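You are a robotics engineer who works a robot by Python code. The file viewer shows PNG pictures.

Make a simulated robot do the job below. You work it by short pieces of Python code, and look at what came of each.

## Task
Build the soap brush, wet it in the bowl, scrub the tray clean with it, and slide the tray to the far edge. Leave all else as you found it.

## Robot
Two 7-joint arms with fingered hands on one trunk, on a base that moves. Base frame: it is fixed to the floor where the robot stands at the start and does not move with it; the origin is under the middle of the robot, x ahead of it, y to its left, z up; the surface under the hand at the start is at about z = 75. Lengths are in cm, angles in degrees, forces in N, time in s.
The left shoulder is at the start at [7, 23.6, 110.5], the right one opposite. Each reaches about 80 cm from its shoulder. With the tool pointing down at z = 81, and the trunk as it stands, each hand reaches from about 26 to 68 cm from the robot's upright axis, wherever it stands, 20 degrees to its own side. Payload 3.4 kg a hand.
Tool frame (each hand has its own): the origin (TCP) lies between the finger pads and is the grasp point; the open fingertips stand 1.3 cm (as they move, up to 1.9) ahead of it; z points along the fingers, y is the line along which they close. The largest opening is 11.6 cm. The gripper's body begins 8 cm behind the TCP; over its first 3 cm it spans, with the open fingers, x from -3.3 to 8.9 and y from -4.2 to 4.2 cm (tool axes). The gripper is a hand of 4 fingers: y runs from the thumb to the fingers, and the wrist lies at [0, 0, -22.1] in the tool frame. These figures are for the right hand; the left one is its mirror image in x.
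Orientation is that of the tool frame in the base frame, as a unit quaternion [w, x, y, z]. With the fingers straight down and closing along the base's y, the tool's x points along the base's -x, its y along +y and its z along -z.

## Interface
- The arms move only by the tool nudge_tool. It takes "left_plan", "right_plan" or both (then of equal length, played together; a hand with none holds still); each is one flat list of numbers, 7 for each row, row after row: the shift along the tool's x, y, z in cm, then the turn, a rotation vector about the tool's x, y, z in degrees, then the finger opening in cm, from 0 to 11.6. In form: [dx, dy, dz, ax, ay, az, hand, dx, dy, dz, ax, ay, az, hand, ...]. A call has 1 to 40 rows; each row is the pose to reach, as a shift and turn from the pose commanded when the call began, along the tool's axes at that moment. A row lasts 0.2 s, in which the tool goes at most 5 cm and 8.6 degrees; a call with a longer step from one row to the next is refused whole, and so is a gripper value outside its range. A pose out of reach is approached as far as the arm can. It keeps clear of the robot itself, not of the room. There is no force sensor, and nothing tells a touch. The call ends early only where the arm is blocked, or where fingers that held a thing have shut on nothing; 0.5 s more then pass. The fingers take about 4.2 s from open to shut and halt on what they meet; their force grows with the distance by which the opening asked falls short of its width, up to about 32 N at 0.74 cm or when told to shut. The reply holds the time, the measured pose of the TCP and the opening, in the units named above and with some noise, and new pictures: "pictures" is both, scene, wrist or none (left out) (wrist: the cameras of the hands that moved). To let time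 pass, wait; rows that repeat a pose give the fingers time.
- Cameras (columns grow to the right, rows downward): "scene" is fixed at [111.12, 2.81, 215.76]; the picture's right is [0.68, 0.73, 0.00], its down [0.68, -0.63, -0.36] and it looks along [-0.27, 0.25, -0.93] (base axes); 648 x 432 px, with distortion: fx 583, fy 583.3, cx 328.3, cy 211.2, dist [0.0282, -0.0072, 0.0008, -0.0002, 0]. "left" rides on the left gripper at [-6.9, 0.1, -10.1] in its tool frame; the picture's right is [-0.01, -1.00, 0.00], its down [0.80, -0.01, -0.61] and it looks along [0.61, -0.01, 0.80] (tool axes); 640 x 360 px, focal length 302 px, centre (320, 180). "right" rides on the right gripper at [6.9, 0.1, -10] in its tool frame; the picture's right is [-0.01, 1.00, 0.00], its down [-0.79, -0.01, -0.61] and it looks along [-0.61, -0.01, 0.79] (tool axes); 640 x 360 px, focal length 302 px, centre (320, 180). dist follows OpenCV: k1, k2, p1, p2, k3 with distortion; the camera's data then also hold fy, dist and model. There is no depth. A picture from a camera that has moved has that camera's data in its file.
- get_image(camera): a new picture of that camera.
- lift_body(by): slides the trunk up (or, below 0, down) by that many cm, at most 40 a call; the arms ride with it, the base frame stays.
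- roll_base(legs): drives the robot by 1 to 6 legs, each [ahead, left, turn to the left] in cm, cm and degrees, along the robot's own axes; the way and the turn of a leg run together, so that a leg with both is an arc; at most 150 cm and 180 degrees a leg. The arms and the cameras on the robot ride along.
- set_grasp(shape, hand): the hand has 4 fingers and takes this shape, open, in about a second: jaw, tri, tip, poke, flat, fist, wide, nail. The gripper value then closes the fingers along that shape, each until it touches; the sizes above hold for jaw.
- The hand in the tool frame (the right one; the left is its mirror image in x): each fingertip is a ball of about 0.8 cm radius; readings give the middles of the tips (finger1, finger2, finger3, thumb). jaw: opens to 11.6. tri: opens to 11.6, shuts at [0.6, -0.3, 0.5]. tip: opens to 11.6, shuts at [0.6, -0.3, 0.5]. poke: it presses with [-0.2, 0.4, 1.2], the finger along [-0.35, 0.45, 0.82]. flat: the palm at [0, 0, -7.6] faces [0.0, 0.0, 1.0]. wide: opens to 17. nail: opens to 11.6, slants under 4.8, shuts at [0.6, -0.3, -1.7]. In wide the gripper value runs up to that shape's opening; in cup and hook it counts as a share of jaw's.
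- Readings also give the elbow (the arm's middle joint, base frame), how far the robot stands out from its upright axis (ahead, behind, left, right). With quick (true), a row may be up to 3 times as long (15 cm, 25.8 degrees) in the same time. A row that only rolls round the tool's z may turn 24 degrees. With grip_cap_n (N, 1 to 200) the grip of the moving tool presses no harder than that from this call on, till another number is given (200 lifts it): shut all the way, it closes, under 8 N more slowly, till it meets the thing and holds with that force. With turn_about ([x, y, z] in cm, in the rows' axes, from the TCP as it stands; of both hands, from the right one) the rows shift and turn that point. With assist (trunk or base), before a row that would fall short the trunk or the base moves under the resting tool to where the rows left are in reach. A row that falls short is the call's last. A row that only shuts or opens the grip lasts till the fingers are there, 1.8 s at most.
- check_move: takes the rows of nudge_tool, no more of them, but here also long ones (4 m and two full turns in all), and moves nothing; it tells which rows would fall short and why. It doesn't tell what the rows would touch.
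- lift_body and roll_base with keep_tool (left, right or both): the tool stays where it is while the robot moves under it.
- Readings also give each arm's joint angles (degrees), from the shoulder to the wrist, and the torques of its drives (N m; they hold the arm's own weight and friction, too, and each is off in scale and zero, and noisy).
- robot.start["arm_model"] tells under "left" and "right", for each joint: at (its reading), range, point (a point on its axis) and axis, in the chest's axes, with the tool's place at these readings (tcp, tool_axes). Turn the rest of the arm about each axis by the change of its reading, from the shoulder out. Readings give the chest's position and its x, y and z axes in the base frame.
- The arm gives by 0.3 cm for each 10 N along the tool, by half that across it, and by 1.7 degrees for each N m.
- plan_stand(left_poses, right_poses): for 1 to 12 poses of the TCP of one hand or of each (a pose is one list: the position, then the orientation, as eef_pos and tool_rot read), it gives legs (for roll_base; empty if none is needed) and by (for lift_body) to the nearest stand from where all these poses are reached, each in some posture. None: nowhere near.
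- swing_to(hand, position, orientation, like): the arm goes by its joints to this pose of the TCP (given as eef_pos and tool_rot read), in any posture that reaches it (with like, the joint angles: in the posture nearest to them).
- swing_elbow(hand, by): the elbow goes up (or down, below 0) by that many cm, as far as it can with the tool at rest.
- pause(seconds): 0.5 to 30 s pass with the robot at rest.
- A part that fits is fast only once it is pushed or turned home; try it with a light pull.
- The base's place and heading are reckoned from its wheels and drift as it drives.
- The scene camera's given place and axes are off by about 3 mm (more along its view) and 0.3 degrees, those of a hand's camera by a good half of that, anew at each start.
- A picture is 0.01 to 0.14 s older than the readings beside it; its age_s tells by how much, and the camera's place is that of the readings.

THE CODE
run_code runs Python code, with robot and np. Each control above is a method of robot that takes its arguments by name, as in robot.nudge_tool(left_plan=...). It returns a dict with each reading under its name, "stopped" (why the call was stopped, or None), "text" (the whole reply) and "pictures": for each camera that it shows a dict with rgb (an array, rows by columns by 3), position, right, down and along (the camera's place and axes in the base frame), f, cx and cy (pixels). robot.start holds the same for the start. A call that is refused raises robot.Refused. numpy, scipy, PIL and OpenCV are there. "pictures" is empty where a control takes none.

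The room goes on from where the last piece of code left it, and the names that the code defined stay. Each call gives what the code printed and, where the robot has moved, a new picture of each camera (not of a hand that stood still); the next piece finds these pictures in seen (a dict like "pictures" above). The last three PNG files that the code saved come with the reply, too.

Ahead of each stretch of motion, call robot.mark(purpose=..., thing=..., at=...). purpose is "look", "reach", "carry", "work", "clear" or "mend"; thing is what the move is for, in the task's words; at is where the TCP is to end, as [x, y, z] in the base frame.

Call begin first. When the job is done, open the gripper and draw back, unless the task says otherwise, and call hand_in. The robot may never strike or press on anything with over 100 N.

Request:
begin()

```text
The code runs in /workdir/runs/start0.
t: 0.0
left_eef_pos: [38.55, 41.75, 98.07]
left_tool_rot: [-0.001, 0.0, 1.0, -0.001]
left_opening: 11.6
left_shape: jaw
left_fingertips: [[-1.91, 6.62, 0.51], [1.87, 6.59, 0.5], [2.0, -6.6, 0.46], [-1.93, -6.51, 0.56]]
left_joint angles: [38.1, 84.0, -17.7, 111.0, -87.1, 110.9, -65.6]
left_joint torques: [6.46, 10.13, 4.57, 0.03, -0.01, -0.02, -0.03]
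left_elbow: [11.47, 50.44, 109.6]
right_eef_pos: [47.48, 1.29, 100.86]
right_tool_rot: [-0.001, 0.0, 1.0, 0.0]
right_opening: 11.56
right_shape: jaw
right_fingertips: [[1.96, 6.56, 0.55], [-1.87, 6.61, 0.49], [-1.88, -6.59, 0.48], [1.83, -6.53, 0.45]]
right_joint angles: [128.8, 4.6, -119.0, 76.9, -45.9, 79.3, 147.6]
right_joint torques: [11.39, 2.71, 4.65, -3.93, 0.06, 0.04, 0.05]
right_elbow: [29.24, -23.31, 126.71]
trunk travel left (down, up): [-61.2, 32.8]
robot x, y, heading: [0.06, 0.09, 0.2]
stands out: [52.3, 26.3, 57.3, 30.3]
chest position: [0.3, 0.22, 110.56]
chest axes: [[1.0, 0.0, -0.0024], [0.0, 1.0, -0.0016], [0.0024, 0.0016, 1.0]]
at 0 s; pictures: scene, right, left
```

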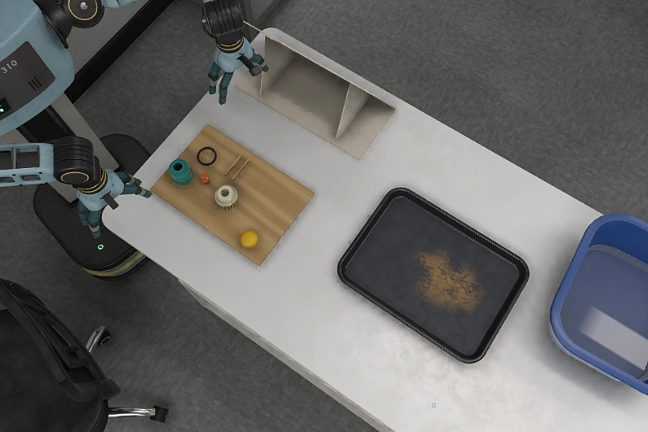

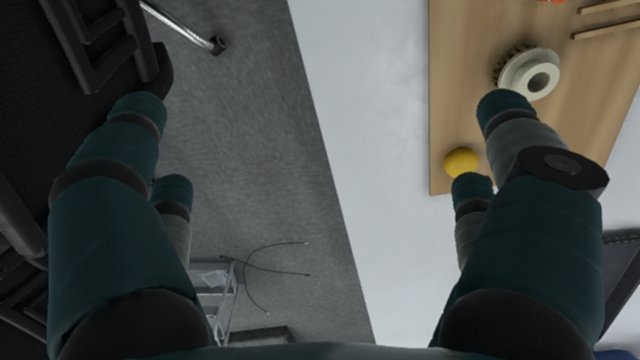

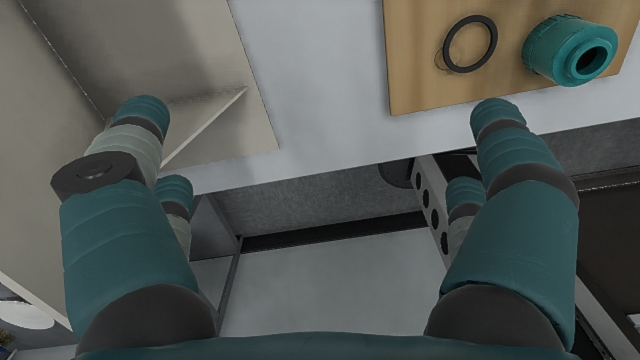

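```python
from PIL import Image
import cv2
S=robot.start
print(S.keys())
print(S['text'])
for k,p in S['pictures'].items():
    print(k,{a:(b if a!='rgb' else b.shape) for a,b in p.items()})
def crop(p,box,s,name):
    im=Image.fromarray(p['rgb'] if isinstance(p,dict) else p).crop(box)
    im=im.resize((int(im.width*s),int(im.height*s)),Image.BICUBIC); im.save(name)
crop(S['pictures']['scene'],(140,110,330,280),6,'a.png')
crop(S['pictures']['right'],(420,0,640,200),5,'b.png')
crop(S['pictures']['left'],(400,0,640,130),5,'c.png')
print(S['arm_model'])
```

```text
dict_keys(['stopped', 'text', 't', 'left_eef_pos', 'left_tool_rot', 'left_opening', 'left_shape', 'left_fingertips', 'left_joint angles', 'left_joint torques', 'left_elbow', 'right_eef_pos', 'right_tool_rot', 'right_opening', 'right_shape', 'right_fingertips', 'right_joint angles', 'right_joint torques', 'right_elbow', 'trunk travel left (down, up)', 'robot x, y, heading', 'stands out', 'chest position', 'chest axes', 'pictures', 'arm_model'])
t: 0.0
left_eef_pos: [38.55, 41.75, 98.07]
left_tool_rot: [-0.001, 0.0, 1.0, -0.001]
left_opening: 11.6
left_shape: jaw
left_fingertips: [[-1.91, 6.62, 0.51], [1.87, 6.59, 0.5], [2.0, -6.6, 0.46], [-1.93, -6.51, 0.56]]
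left_joint angles: [38.1, 84.0, -17.7, 111.0, -87.1, 110.9, -65.6]
left_joint torques: [6.46, 10.13, 4.57, 0.03, -0.01, -0.02, -0.03]
left_elbow: [11.47, 50.44, 109.6]
right_eef_pos: [47.48, 1.29, 100.86]
right_tool_rot: [-0.001, 0.0, 1.0, 0.0]
right_opening: 11.56
right_shape: jaw
right_fingertips: [[1.96, 6.56, 0.55], [-1.87, 6.61, 0.49], [-1.88, -6.59, 0.48], [1.83, -6.53, 0.45]]
right_joint angles: [128.8, 4.6, -119.0, 76.9, -45.9, 79.3, 147.6]
right_joint torques: [11.39, 2.71, 4.65, -3.93, 0.06, 0.04, 0.05]
right_elbow: [29.24, -23.31, 126.71]
trunk travel left (down, up): [-61.2, 32.8]
robot x, y, heading: [0.06, 0.09, 0.2]
stands out: [52.3, 26.3, 57.3, 30.3]
chest position: [0.3, 0.22, 110.56]
chest axes: [[1.0, 0.0, -0.0024], [0.0, 1.0, -0.0016], [0.0024, 0.0016, 1.0]]
scene {'position': array([111.12,   2.81, 215.76]), 'right': array([0.6806, 0.7326, 0.    ]), 'down': array([ 0.6827, -0.6342, -0.3628]), 'along': array([-0.2658,  0.2469, -0.9319]), 'f': 583.0, 'cx': 328.3, 'cy': 211.2, 'fy': 583.3, 'dist': array([ 0.0282, -0.0072,  0.0008, -0.0002,  0.    ]), 'model': 'radial', 'age_s': 0.113, 'rgb': (432, 648, 3)}
right {'position': array([ 40.63,   1.33, 110.94]), 'right': array([ 0.0086,  1.    , -0.    ]), 'down': array([ 0.7961, -0.0069,  0.6051]), 'along': array([ 0.605 , -0.0052, -0.7961]), 'f': 301.8, 'cx': 320.0, 'cy': 180.0, 'age_s': 0.021, 'rgb': (360, 640, 3)}
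left {'position': array([ 45.77,  41.93, 107.98]), 'right': array([ 0.0086, -1.    ,  0.001 ]), 'down': array([-0.7944, -0.0062,  0.6074]), 'along': array([-0.6073, -0.0061, -0.7944]), 'f': 301.8, 'cx': 320.0, 'cy': 180.0, 'age_s': 0.02, 'rgb': (360, 640, 3)}
{'left': {'at': [38.11, 83.96, -17.66, 110.98, -87.13, 110.87, -65.65], 'range': [[-66.0, 170.0], [-23.0, 147.0], [-147.0, 147.0], [2.0, 144.0], [-164.0, 164.0], [-115.0, 115.0], [-172.0, 172.0]], 'point': [[6.73, 16.74, 0.05], [6.73, 23.43, 0.06], [7.27, 31.59, -0.6], [11.19, 50.54, -1.14], [20.58, 49.41, 2.49], [38.12, 41.44, 9.89], [38.14, 41.45, 4.39]], 'axis': [[0.0, -1.0, -0.0016], [0.7854, -0.001, 0.619], [-0.0651, -0.9946, 0.081], [0.3484, -0.0987, -0.9321], [-0.8498, 0.3864, -0.3586], [0.4125, 0.911, 0.004], [-0.0039, -0.0026, 1.0]], 'slides': [False, False, False, False, False, False, False], 'tcp': [38.2, 41.5, -12.25], 'tool_axes': [[-1.0, 0.0002, -0.0039], [0.0001, 1.0, 0.0026], [0.0039, 0.0026, -1.0]]}, 'right': {'at': [128.81, 4.64, -119.03, 76.9, -45.92, 79.35, 147.65], 'range': [[-66.0, 170.0], [-23.0, 147.0], [-147.0, 147.0], [2.0, 144.0], [-164.0, 164.0], [-115.0, 115.0], [-172.0, 172.0]], 'point': [[6.73, -17.1, 0.0], [6.73, -23.79, -0.01], [13.09, -24.46, 5.13], [28.96, -23.53, 16.17], [36.01, -16.25, 16.38], [46.87, 0.89, 12.65], [46.89, 0.91, 7.15]], 'axis': [[0.0, -1.0, -0.0016], [0.6287, 0.0013, -0.7777], [0.7751, -0.0818, 0.6265], [-0.5192, 0.4825, 0.7054], [0.5264, 0.8308, -0.1808], [-0.8449, 0.5349, -0.0016], [0.0036, 0.0026, -1.0]], 'slides': [False, False, False, False, False, False, False], 'tcp': [46.95, 0.95, -9.49], 'tool_axes': [[-1.0, -0.0002, -0.0036], [-0.0002, 1.0, 0.0026], [0.0036, 0.0026, -1.0]]}}
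at 0 s; pictures: a.png, b.png, c.png
```

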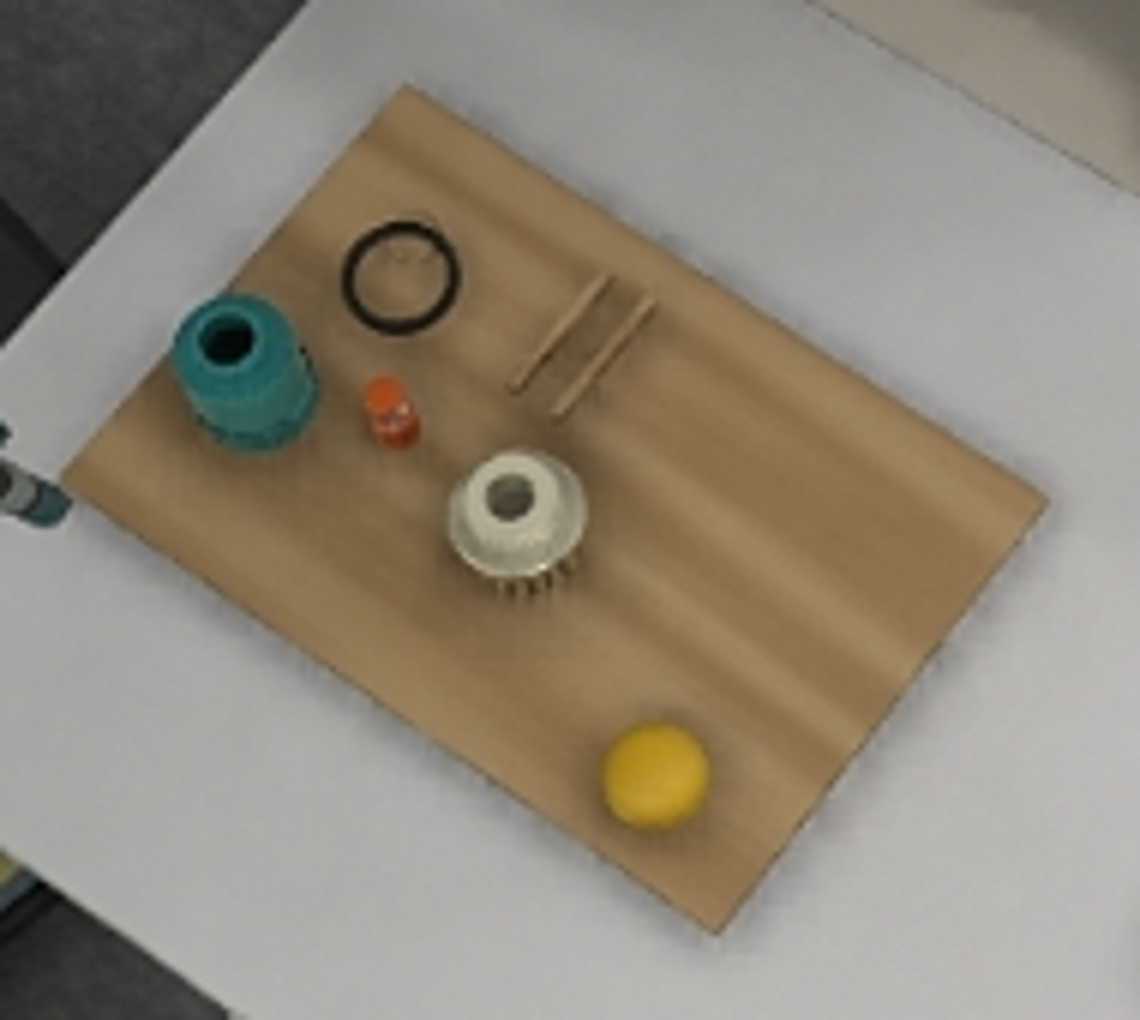

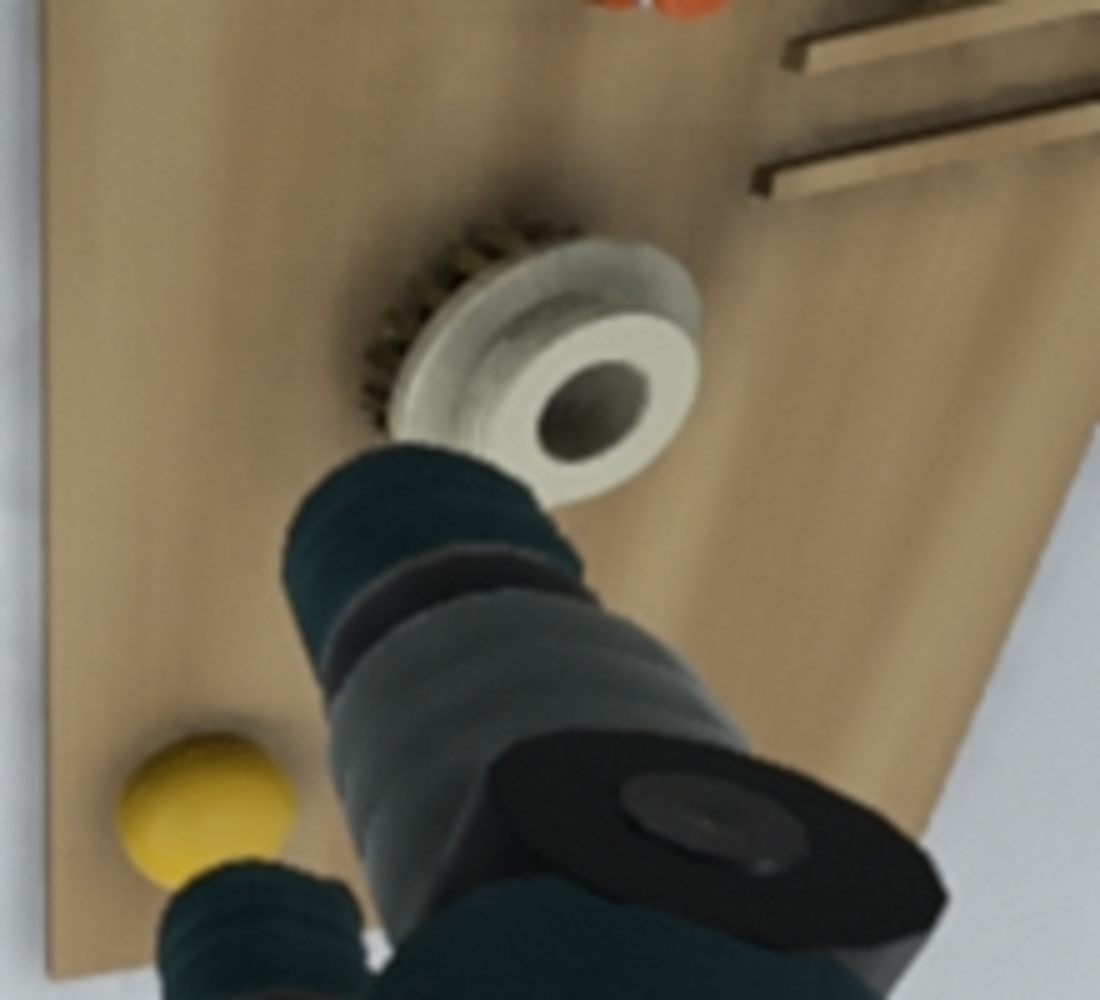

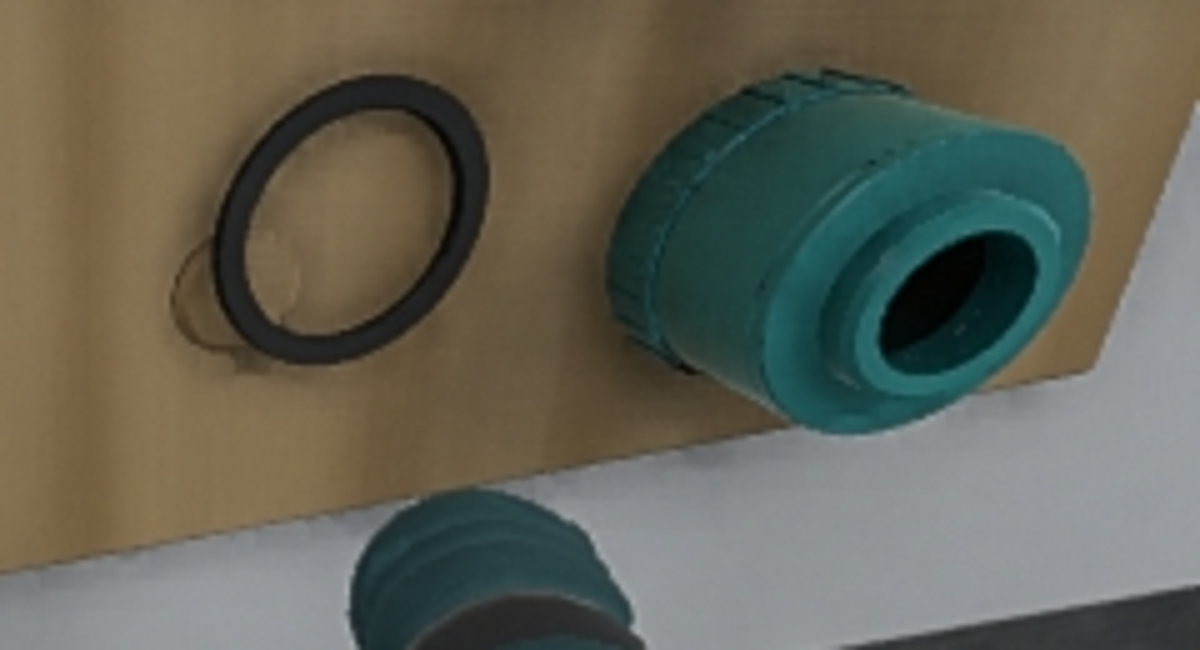

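```python
from scipy.spatial.transform import Rotation as Rot
def ray(p,u,v):
    if 'dist' in p:
        K=np.array([[p['f'],0,p['cx']],[0,p['fy'],p['cy']],[0,0,1]])
        x,y=cv2.undistortPoints(np.array([[[u,v]]],float),K,np.array(p['dist'],float))[0,0]
    else:
        x,y=(u-p['cx'])/p['f'],(v-p['cy'])/p['f']
    d=x*np.array(p['right'])+y*np.array(p['down'])+np.array(p['along'])
    return np.array(p['position'],float),d/np.linalg.norm(d)
def onz(p,u,v,z):
    o,d=ray(p,u,v); return o+d*(z-o[2])/d[2]
def proj(p,X):
    X=np.atleast_2d(np.array(X,float))-np.array(p['position'])
    c=np.stack([X@p['right'],X@p['down'],X@p['along']],1)
    if 'dist' in p:
        K=np.array([[p['f'],0,p['cx']],[0,p['fy'],p['cy']],[0,0,1]])
        return cv2.projectPoints(c,np.zeros(3),np.zeros(3),K,np.array(p['dist'],float))[0][:,0]
    return np.stack([c[:,0]/c[:,2]*p['f']+p['cx'],c[:,1]/c[:,2]*p['f']+p['cy']],1)
def tri(*obs):
    A=np.zeros((3,3));b=np.zeros(3);rs=[]
    for p,u,v in obs:
        o,d=ray(p,u,v);M=np.eye(3)-np.outer(d,d);A+=M;b+=M@o;rs.append((M,o))
    X=np.linalg.solve(A,b)
    return X.round(2),[round(float(np.linalg.norm(M@(X-o))),2) for M,o in rs]
def avg(cam,n=8):
    ps=[robot.get_image(camera=cam)['pictures'][cam] for i in range(n)]
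    p=dict(ps[-1]); p['rgb']=np.mean([q['rgb'].astype(float) for q in ps],0).round().astype(np.uint8)
    for k in ('position','right','down','along'): p[k]=np.mean([q[k] for q in ps],0)
    return p
sc0=avg('scene'); r0=avg('right'); l0=avg('left')
print(robot.get_image(camera='scene')['text'])
def c2(x,y,box,s): return (box[0]+(x+.5)/s-.5,box[1]+(y+.5)/s-.5)
A=lambda x,y:c2(x,y,(140,110),6); B=lambda x,y:c2(x,y,(420,0),5); C=lambda x,y:c2(x,y,(400,0),5)
print('board corner',tri((sc0,*A(718,936)),(r0,*B(50,978))))
print('board corner',tri((sc0,*A(62,475)),(l0,*C(1095,370))))
print('board corner',tri((sc0,*A(406,83)),(l0,391.5,116)))
print('head top',tri((sc0,*A(511,497)),(r0,*B(594,411))))
print('body top',tri((sc0,*A(228,340)),(l0,*C(958,301))))
print('ring',tri((sc0,*A(401,277)),(l0,*C(351,219))))
print('yellow',tri((sc0,*A(656,775)),(r0,*B(207,812))))
print('rail',tri((sc0,*A(556,412)),(r0,*B(775,185))))
for n,(u,v) in dict(t1=(102,222),t2=(180,281),t3=(395,432),t4=(268,29),t5=(600,211),tr1=(398,185),tr2=(533,264),tr3=(472,367),tr4=(334,272),dirt=(448,282),bowl=(620,310)).items():
    print(n,onz(sc0,u,v,75).round(1))
crop(sc0,(160,135,260,220),11,'a.png')
crop(sc0,(0,0,648,432),2,'b.png')
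crop(l0,(420,0,520,90),10,'c.png')
```

```text
taken
board corner (array([70.18, 17.53, 76.05]), [0.09, 0.09])
board corner (array([35.33, 10.13, 75.92]), [0.3, 0.3])
board corner (array([29.99, 33.29, 75.4 ]), [0.33, 0.33])
head top (array([51.26, 22.97, 81.04]), [0.06, 0.06])
body top (array([38.2 , 18.71, 81.59]), [0.36, 0.36])
ring (array([38.16, 26.9 , 76.38]), [0.44, 0.44])
yellow (array([63.44, 20.02, 77.16]), [0.08, 0.08])
rail (array([47.88, 27.43, 77.34]), [0.0, 0.0])
t1 [33.7 -4.4 75. ]
t2 [59.6  0.7 75. ]
t3 [120.2  14.9  75. ]
t4 [16.8 66.2 75. ]
t5 [118.6  91.5  75. ]
tr1 [78.  58.6 75. ]
tr2 [116.1  67.9  75. ]
tr3 [122.5  38.1  75. ]
tr4 [83.8 30.1 75. ]
dirt [104.8  49.   75. ]
bowl [137.6  74.3  75. ]
at 0 s; pictures: a.png, b.png, c.png
```

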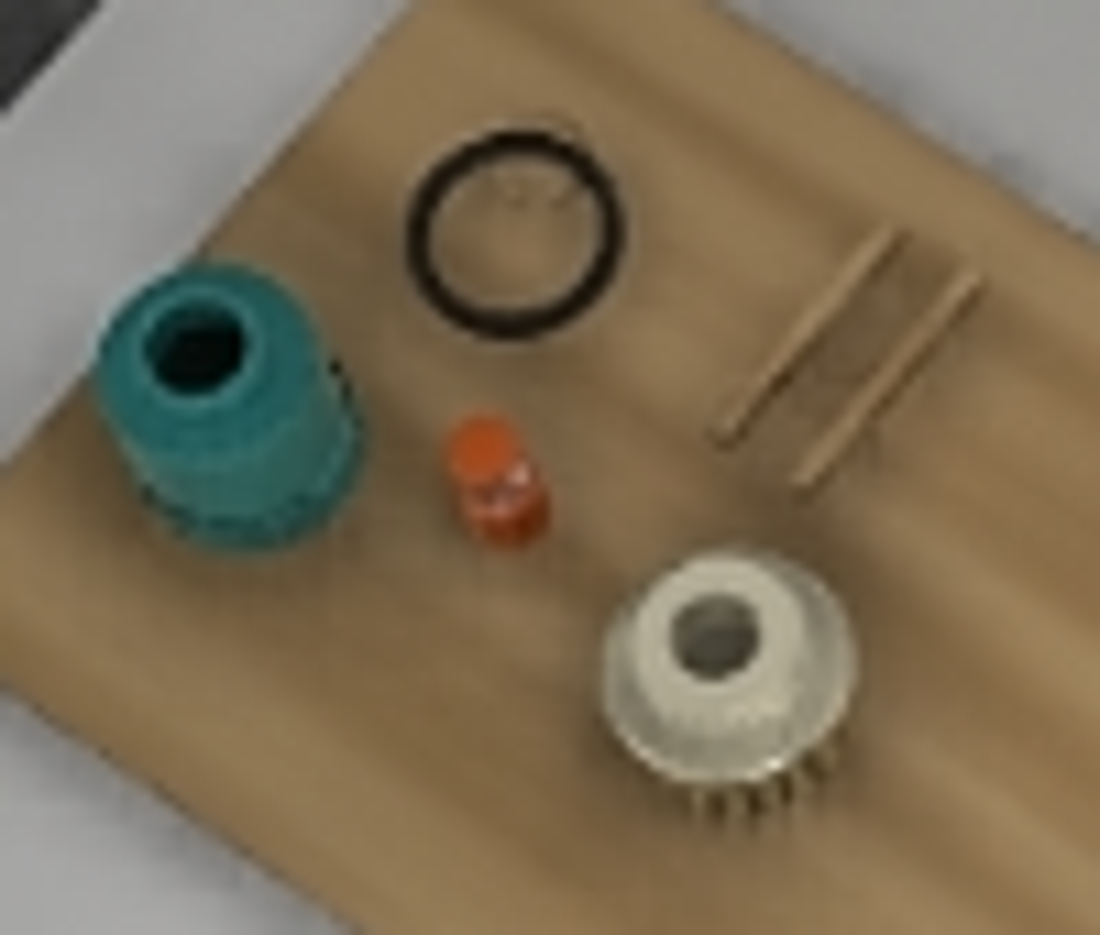

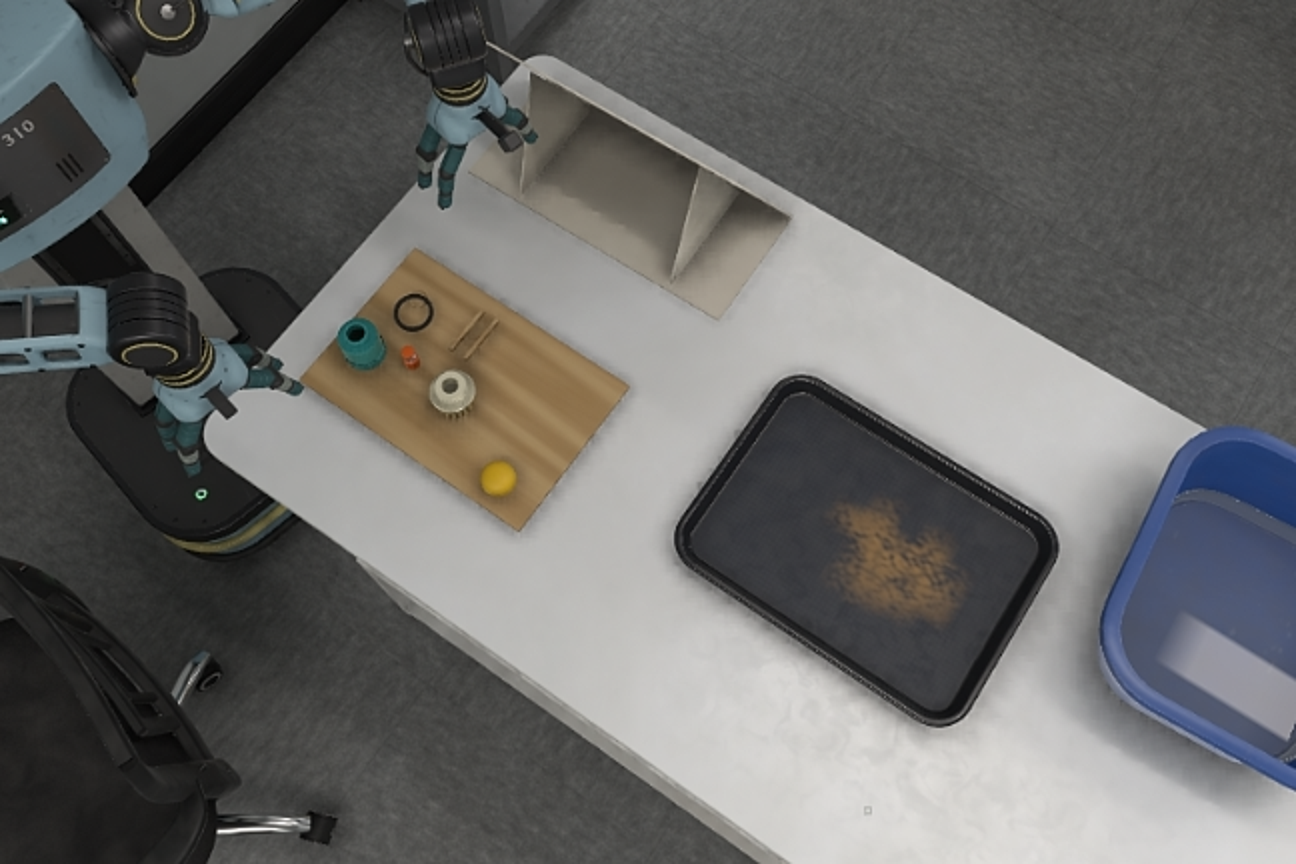

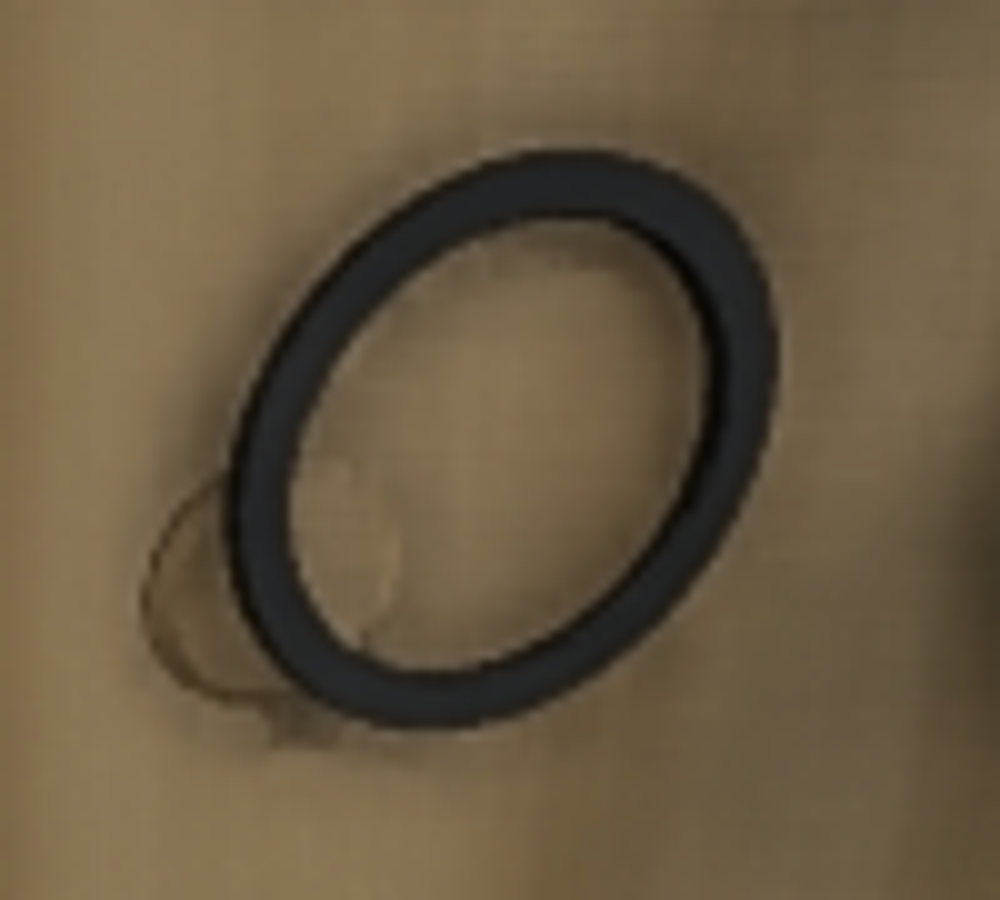

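```python
def topview(p,z,x0,x1,y0,y1,s,name,grid=10):
    xs=np.arange(x0,x1,1/s); ys=np.arange(y1,y0,-1/s)
    X,Y=np.meshgrid(xs,ys); P=np.stack([X.ravel(),Y.ravel(),np.full(X.size,z)],1)
    uv=proj(p,P).reshape(X.shape+(2,)).astype(np.float32)
    front=((P-p['position'])@p['along']).reshape(X.shape)>0
    im=cv2.remap(p['rgb'],uv[...,0],uv[...,1],cv2.INTER_CUBIC); im[~front]=0
    if grid:
        ov=im.copy()
        for x in np.arange(np.ceil(x0/grid)*grid,x1,grid):
            cv2.line(ov,(int((x-x0)*s),0),(int((x-x0)*s),im.shape[0]),(255,0,0),1)
        for y in np.arange(np.ceil(y0/grid)*grid,y1,grid):
            cv2.line(ov,(0,int((y1-y)*s)),(im.shape[1],int((y1-y)*s)),(255,0,0),1)
        im=cv2.addWeighted(im,.75,ov,.25,0)
        for x in np.arange(np.ceil(x0/grid)*grid,x1,grid): cv2.putText(im,'%g'%x,(int((x-x0)*s)+2,12),0,.4,(255,255,0),1)
        for y in np.arange(np.ceil(y0/grid)*grid,y1,grid): cv2.putText(im,'%g'%y,(2,int((y1-y)*s)-2),0,.4,(255,255,0),1)
    Image.fromarray(im).save(name); return im
topview(sc0,75,-10,170,-50,120,6,'a.png')
topview(sc0,0,-100,180,-90,200,3.6,'b.png',20)
crop(l0,(0,0,340,360),3.5,'c.png')
print(tri((sc0,261,96),(l0,246,88)))
print(tri((sc0,235,86),(l0,279,150)))
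```

```text
(array([34.29, 49.2 , 77.59]), [0.22, 0.22])
(array([23.95, 47.3 , 72.78]), [0.02, 0.02])
at 0 s; pictures: a.png, b.png, c.png
```

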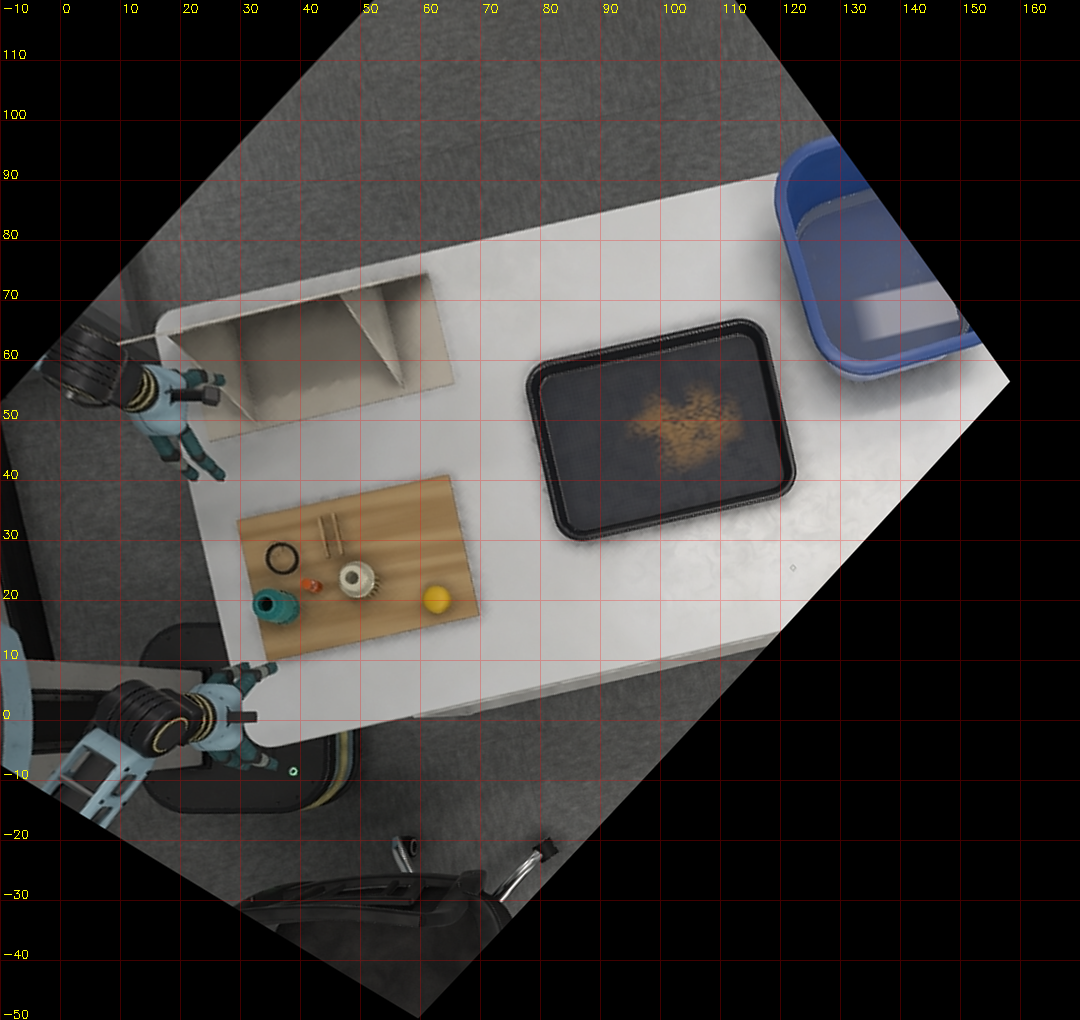

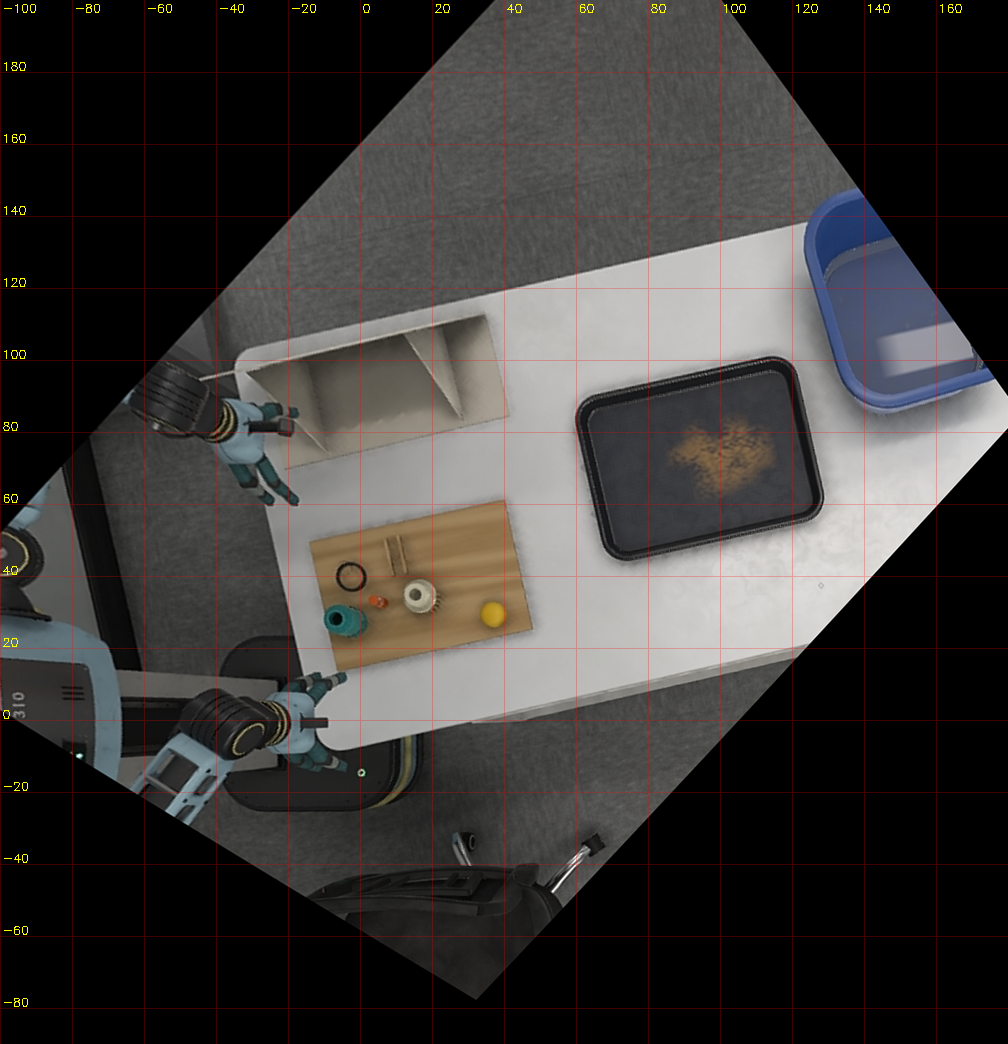

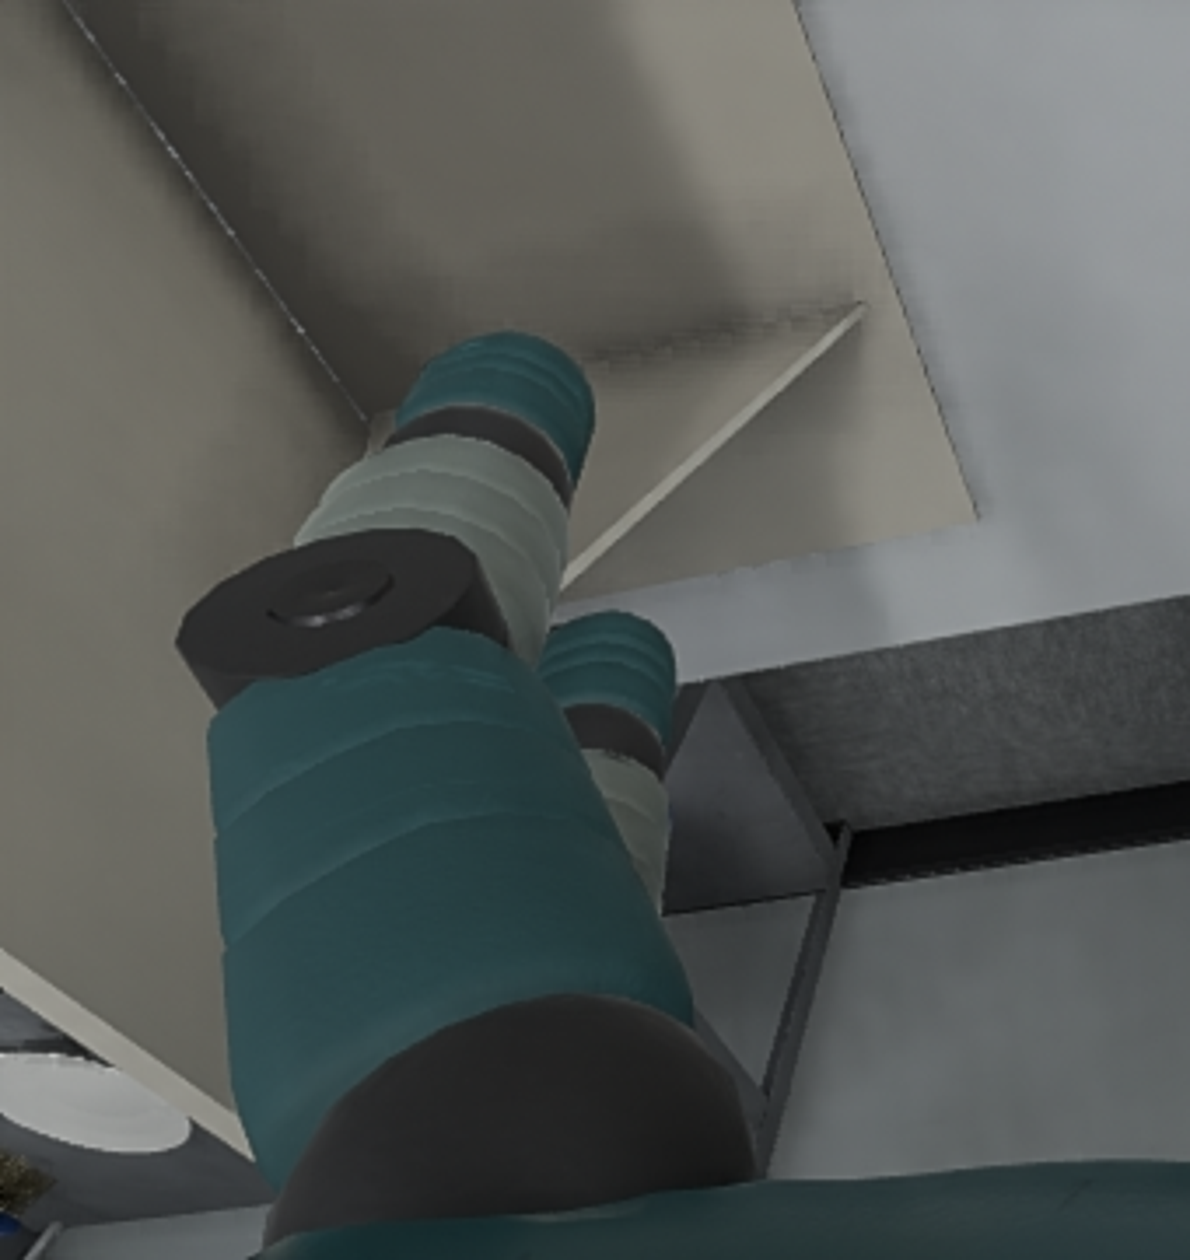

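```python
def gam(p,g=0.6):
    q=dict(p); q['rgb']=(255*(p['rgb']/255.)**g).astype(np.uint8); return q
crop(gam(sc0,.8),(0,200,420,432),3,'a.png')
crop(gam(r0),(0,0,640,360),2,'b.png')
crop(gam(l0),(0,0,640,360),2,'c.png')
```

```text
at 0 s; pictures: a.png, b.png, c.png
```

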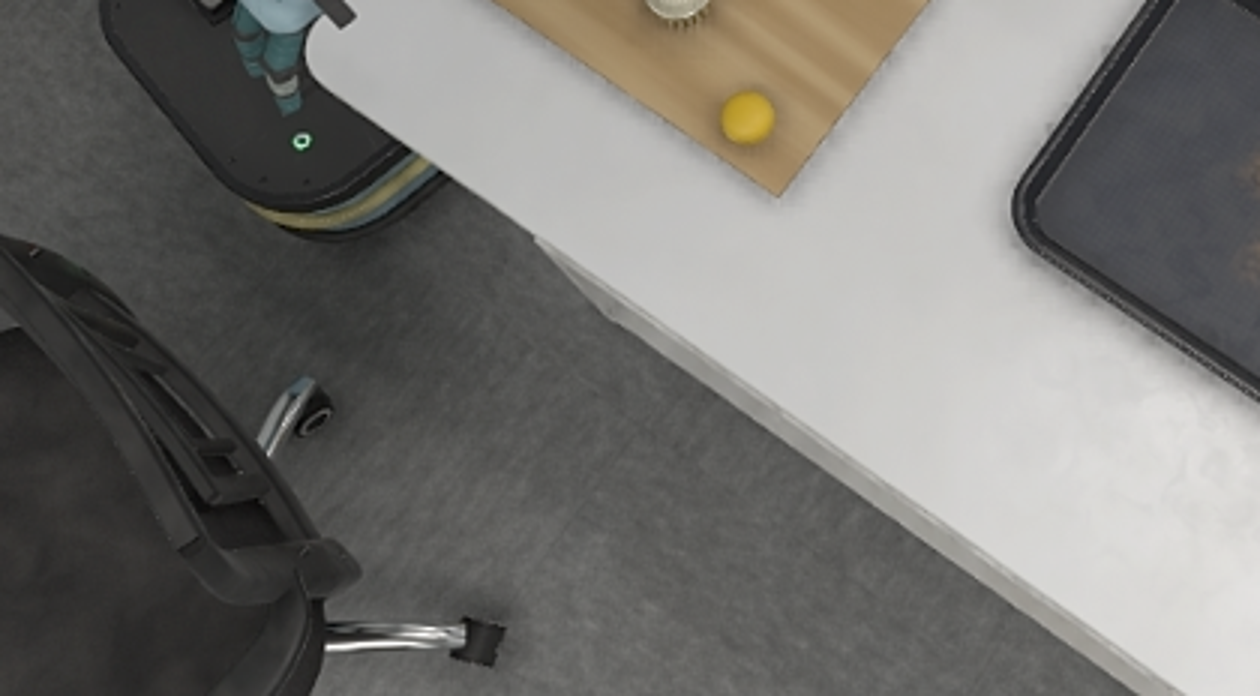

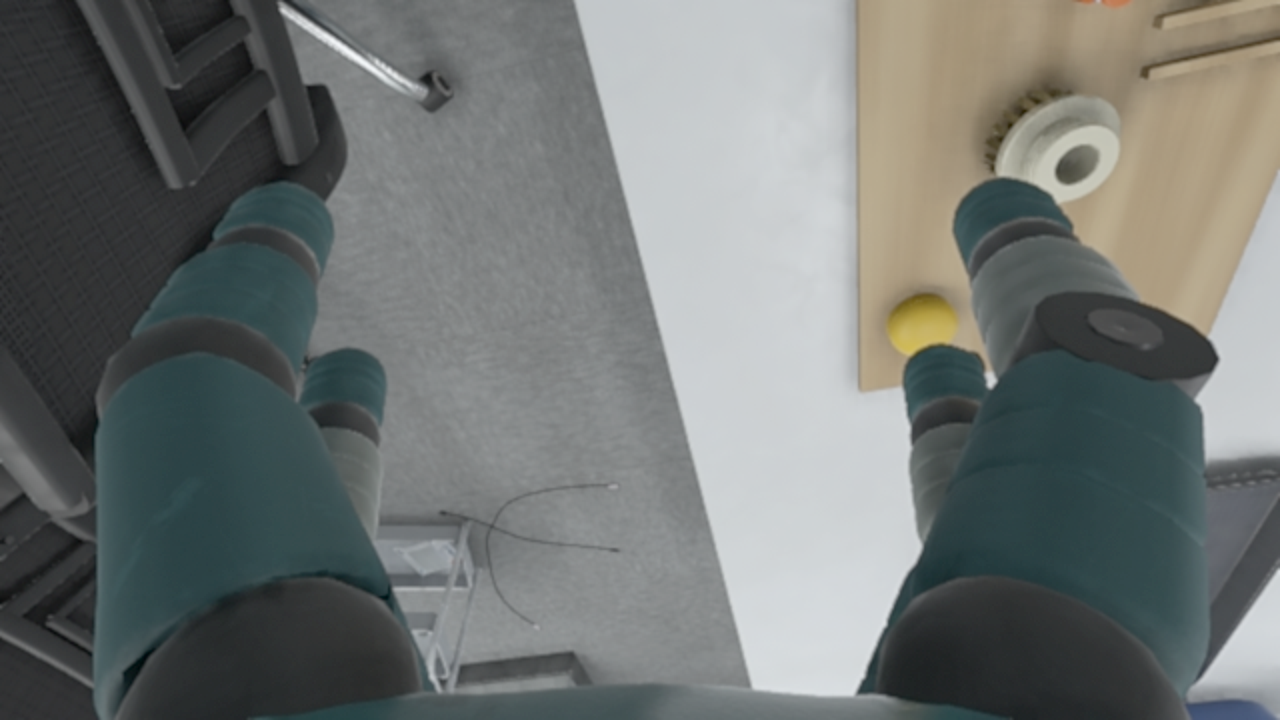

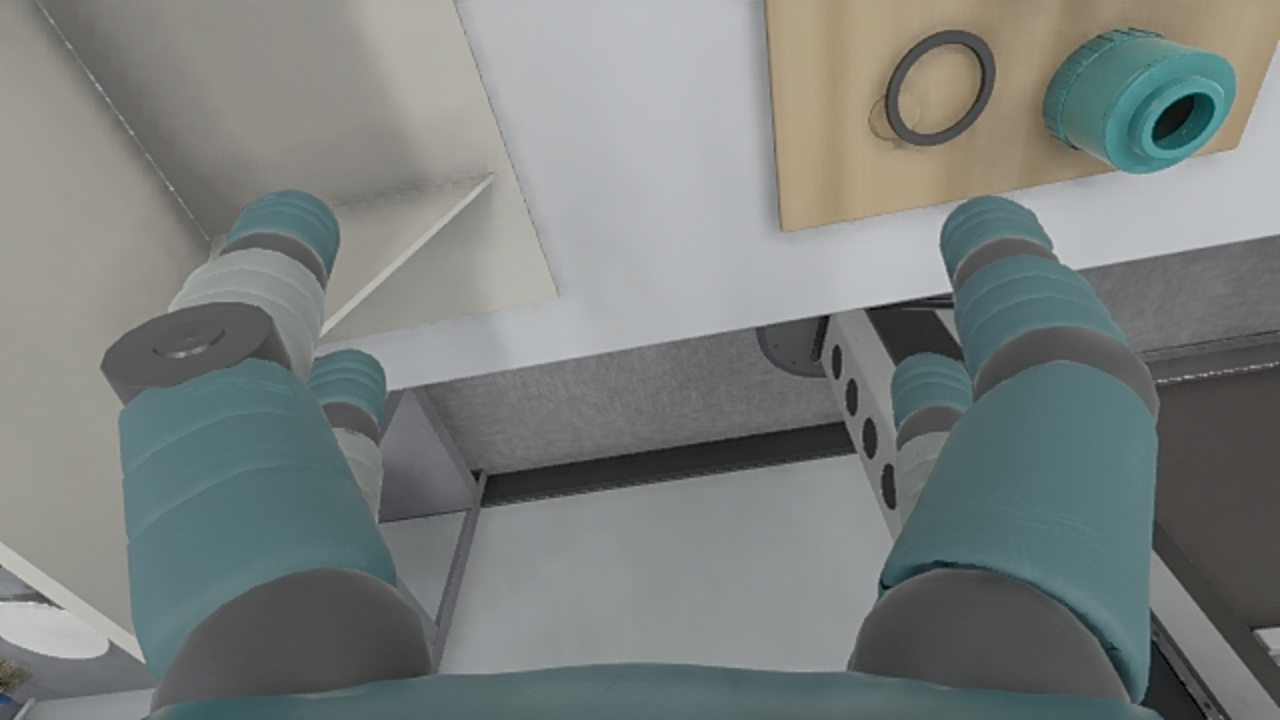

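```python
from scipy.spatial.transform import Slerp
from scipy.optimize import least_squares
def q2R(q): return Rot.from_quat([q[1],q[2],q[3],q[0]])
def R2q(R): q=R.as_quat(); return [q[3],q[0],q[1],q[2]]
def unit(a): a=np.array(a,float); return a/np.linalg.norm(a)
def frame(z,x):
    z=unit(z); x=np.array(x,float); x=unit(x-z*(x@z)); return Rot.from_matrix(np.stack([x,np.cross(z,x),z],1))
def hd(a): return np.array([np.cos(np.radians(a)),np.sin(np.radians(a)),0])
def down(a): return frame([0,0,-1],hd(a))   # a = heading of tool x
Z=np.array([0,0,1.])
last=dict(S)
cmd={h:[np.array(S[h+'_eef_pos']),q2R(S[h+'_tool_rot']),11.6] for h in('left','right')}
def meas(h): return np.array(last[h+'_eef_pos']),q2R(last[h+'_tool_rot'])
def sync(h): cmd[h][0],cmd[h][1]=meas(h)
def path(h,wps,v=4.0,w=7.5,n=None,blend=0.35,ease=True,start=None):
    """wps: list of (pos,rot,open); smooth rows through them with rounded corners"""
    P=[list(start or cmd[h])]
    for p,R,o in wps: P.append([P[-1][0] if p is None else np.array(p,float),P[-1][1] if R is None else R,P[-1][2] if o is None else o])
    T=np.cumsum([0]+[max(np.linalg.norm(b[0]-a[0])/v,np.degrees((a[1].inv()*b[1]).magnitude())/w,1e-3) for a,b in zip(P,P[1:])])
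    sl=Slerp(T,Rot.concatenate([p[1] for p in P])); pos=np.array([p[0] for p in P]); op=[p[2] for p in P]
    lin=lambda t:np.array([np.interp(t,T,pos[:,k]) for k in range(3)])
    def at(t):
        for i in range(1,len(T)-1):
            r=min(blend*(T[i]-T[i-1]),blend*(T[i+1]-T[i]),2.0)
            if abs(t-T[i])<r:
                s=(t-T[i]+r)/(2*r); return (1-s)**2*lin(T[i]-r)+2*s*(1-s)*pos[i]+s*s*lin(T[i]+r)
        return lin(t)
    N=n or int(np.ceil(T[-1]+(1.4 if ease else 0)-1e-6))
    wt=np.ones(N)
    if ease and N>=4: wt[0]=wt[-1]=.45; wt[1]=wt[-2]=.85
    ts=np.clip(np.cumsum(wt)/wt.sum()*T[-1],0,T[-1])
    return [(at(t),sl(t),float(np.interp(t,T,op))) for t in ts]
def rel(h,rows):
    p0,R0,_=cmd[h]; out=[]
    for p,R,o in rows: out+=list(R0.inv().apply(np.array(p)-p0))+list(np.degrees((R0.inv()*R).as_rotvec()))+[o]
    return [round(float(x),4) for x in out]
def show(hs=('left','right')):
    for h in hs:
        p,R=meas(h); print(h,'pos',p,'err',(p-cmd[h][0]).round(2),'rot err',np.degrees((R*cmd[h][1].inv()).as_rotvec()).round(1),'open',last[h+'_opening'],'\n  q',last[h+'_joint angles'],'tq',last[h+'_joint torques'],'elbow',last[h+'_elbow'])
    print('t',last['t'],'stopped',last['stopped'],'chest',last['chest position'])
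def run(left=None,right=None,quiet=False,**kw):
    global last
    d={h:list(r) for h,r in(('left',left),('right',right)) if r}
    n=max(len(r) for r in d.values())
    for r in d.values(): r+= [r[-1]]*(n-len(r))
    last=robot.nudge_tool(**{h+'_plan':rel(h,r) for h,r in d.items()},**kw)
    for h,r in d.items(): cmd[h]=[np.array(r[-1][0],float),r[-1][1],r[-1][2]]
    if last['stopped']:
        print('STOPPED',last['stopped']); print(last['text'])
        for h in d: sync(h)
    if not quiet: show(d.keys())
    return last
def chk(left=None,right=None,**kw):
    d={h:list(r) for h,r in(('left',left),('right',right)) if r}
    n=max(len(r) for r in d.values())
    for r in d.values(): r+= [r[-1]]*(n-len(r))
    r=robot.check_move(**{h+'_plan':rel(h,r) for h,r in d.items()},**kw); print(n,'rows:',r['text']); return r
AM=S['arm_model']
def fk(h,q,chest=None):
    m=AM[h]; R=np.eye(3); t=np.zeros(3); pts=[]
    for i in range(7):
        pt=np.array(m['point'][i]); pts.append(R@pt+t)
        Ri=Rot.from_rotvec(unit(m['axis'][i])*np.radians(q[i]-m['at'][i])).as_matrix()
        t=t+R@(pt-Ri@pt); R=R@Ri
    cp,cA=chest or (np.array(last['chest position']),np.array(last['chest axes']).T)
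    return cp+cA@(R@m['tcp']+t),Rot.from_matrix(cA@R@np.array(m['tool_axes']).T),[cp+cA@p for p in pts]
def ik(h,p,R,q0=None,chest=None):
    q0=np.array(last[h+'_joint angles'] if q0 is None else q0,float); rg=np.array(AM[h]['range'])
    q0=np.clip(q0,rg[:,0]+1.01,rg[:,1]-1.01)
    def f(q):
        a,b,_=fk(h,q,chest); return np.r_[a-p,20*(b*R.inv()).as_rotvec(),.002*(q-q0)]
    r=least_squares(f,q0,bounds=(rg[:,0]+1,rg[:,1]-1)); return r.x.round(1),round(float(np.linalg.norm(r.fun[:6])),2),fk(h,r.x,chest)[2][3].round(1)
# table axes
e1=[onz(sc0,*uv,75) for uv in((130,245.5),(390,430.5))]; e2=[onz(sc0,*uv,75) for uv in((290,34.5),(598,212))]
print([np.degrees(np.arctan2(*(e[1]-e[0])[[1,0]])) for e in(e1,e2)])
TH=12.7; U=hd(TH); V=hd(TH+90)
def uv(u,v,z): return u*U+v*V+z*Z
def touv(p): return np.array([np.dot(p,U),np.dot(p,V),p[2]]).round(2)
print([touv(p) for p in e1+e2])
# easel top edge: left camera ray against the panel's plane
nrm=np.cos(np.radians(30))*V+.5*Z; p0=onz(sc0,396,108.5,75.3); print(touv(p0))
for px in((0,271),(68,320)):
    o,d=ray(l0,*px); print('top edge',touv(o+d*((p0-o)@nrm)/(d@nrm)))
for tcp,zt,xt in [(uv(46,63,109),[.22,.08,-1],hd(-70)),(uv(50,64,108),[.3,.12,-1],hd(-85)),(uv(53,65,108),[.35,.15,-1],hd(-100))]:
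    R=frame(zt,xt); cam=tcp+R.apply([-6.9,.1,-10.1]); al=R.apply([.61,0,.8])
    print(tcp.round(1),ik('left',tcp,R),'aim',touv(cam+al*((p0-cam)@nrm)/(al@nrm)),touv(cam))
```

```text
[np.float64(12.786937272955354), np.float64(12.471488078398462)]
[array([ 42.  , -12.41,  75.  ]), array([119.42, -12.3 ,  75.  ]), array([37.41, 63.  , 75.  ]), array([135.47,  62.61,  75.  ])]
[76.34 59.23 75.3 ]
top edge [ 47.19  44.28 101.21]
top edge [ 43.66  44.26 101.24]
[ 31.   71.6 109. ] (array([ 25.5, 103.4,  -2.7,  54.8, -89. , 103.5, -17.9]), 0.0, array([  6.9,  50.3, 117.4])) aim [51.62 49.56 92.06] [ 42.74  69.54 118.81]
[ 34.7  73.4 108. ] (array([  79.9,   79. ,  -21.1,   48.1, -130.2,  111.8,  -39.8]), 0.01, array([ 13.6,  50.3, 112.1])) aim [53.73 50.76 89.98] [ 47.58  70.36 118.17]
[ 37.4  75.1 108. ] (array([  94.2,   73.2,  -30. ,   37.1, -137. ,  105.7,  -58.2]), 0.01, array([ 16.1,  49.4, 113.7])) aim [54.59 52.18 87.53] [ 51.61  70.78 118.69]
at 0 s; pictures: none, as the robot has not moved
```

```python
Rl=frame([.3,.14,-1],hd(-85)); tcp=uv(50.5,65,108)
R0=cmd['left'][1]; mid=Slerp([0,1],Rot.concatenate([R0,Rl]))(.27)
rows=path('left',[(uv(47,34,108.5),mid,None),(tcp,Rl,None)])
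r=chk(left=rows)
print([tuple(touv(p)) for p,_,_ in rows[:7]])
robot.mark(purpose='look',thing='build sheet of the soap brush',at=list(tcp))
run(left=rows)
l1=avg('left'); crop(l1,(0,0,640,360),2.2,'a.png')
```

```text
15 rows: left hand would fall short: row 7, 8, 9, 10, 11 (row 7: joint 1, 6 at its end (1 is at the shoulder); short by 3.0 cm and 7.0 degrees; another posture of the arm reaches the last pose; with assist the robot looks for a place from which the rows are in reach)
left fingertips at the last pose, as now bent (base frame): [[28.6, 75.9, 105.8], [29.0, 72.1, 105.4], [41.6, 73.2, 109.3], [41.1, 76.9, 109.7]]
[(np.float64(46.81), np.float64(32.47), np.float64(99.35)), (np.float64(46.86), np.float64(32.87), np.float64(101.76)), (np.float64(46.92), np.float64(33.35), np.float64(104.6)), (np.float64(47.03), np.float64(34.25), np.float64(106.97)), (np.float64(47.25), np.float64(36.18), np.float64(108.23)), (np.float64(47.57), np.float64(39.08), np.float64(108.42)), (np.float64(47.93), np.float64(42.21), np.float64(108.37))]
left pos [ 38.12  48.59 108.14] err [  3.15 -25.92   0.14] rot err [  4.6  11.7 -58.1] open 11.6 
  q [154.0, 88.2, -119.3, 97.9, -83.7, 116.1, -42.0] tq [5.98, -12.81, 4.48, -0.27, -0.04, -0.11, 0.02] elbow [9.63, 51.06, 113.28]
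t 2.3 stopped None chest [0.21, 0.19, 110.64]
at 2 s; pictures: scene, left, a.png
```

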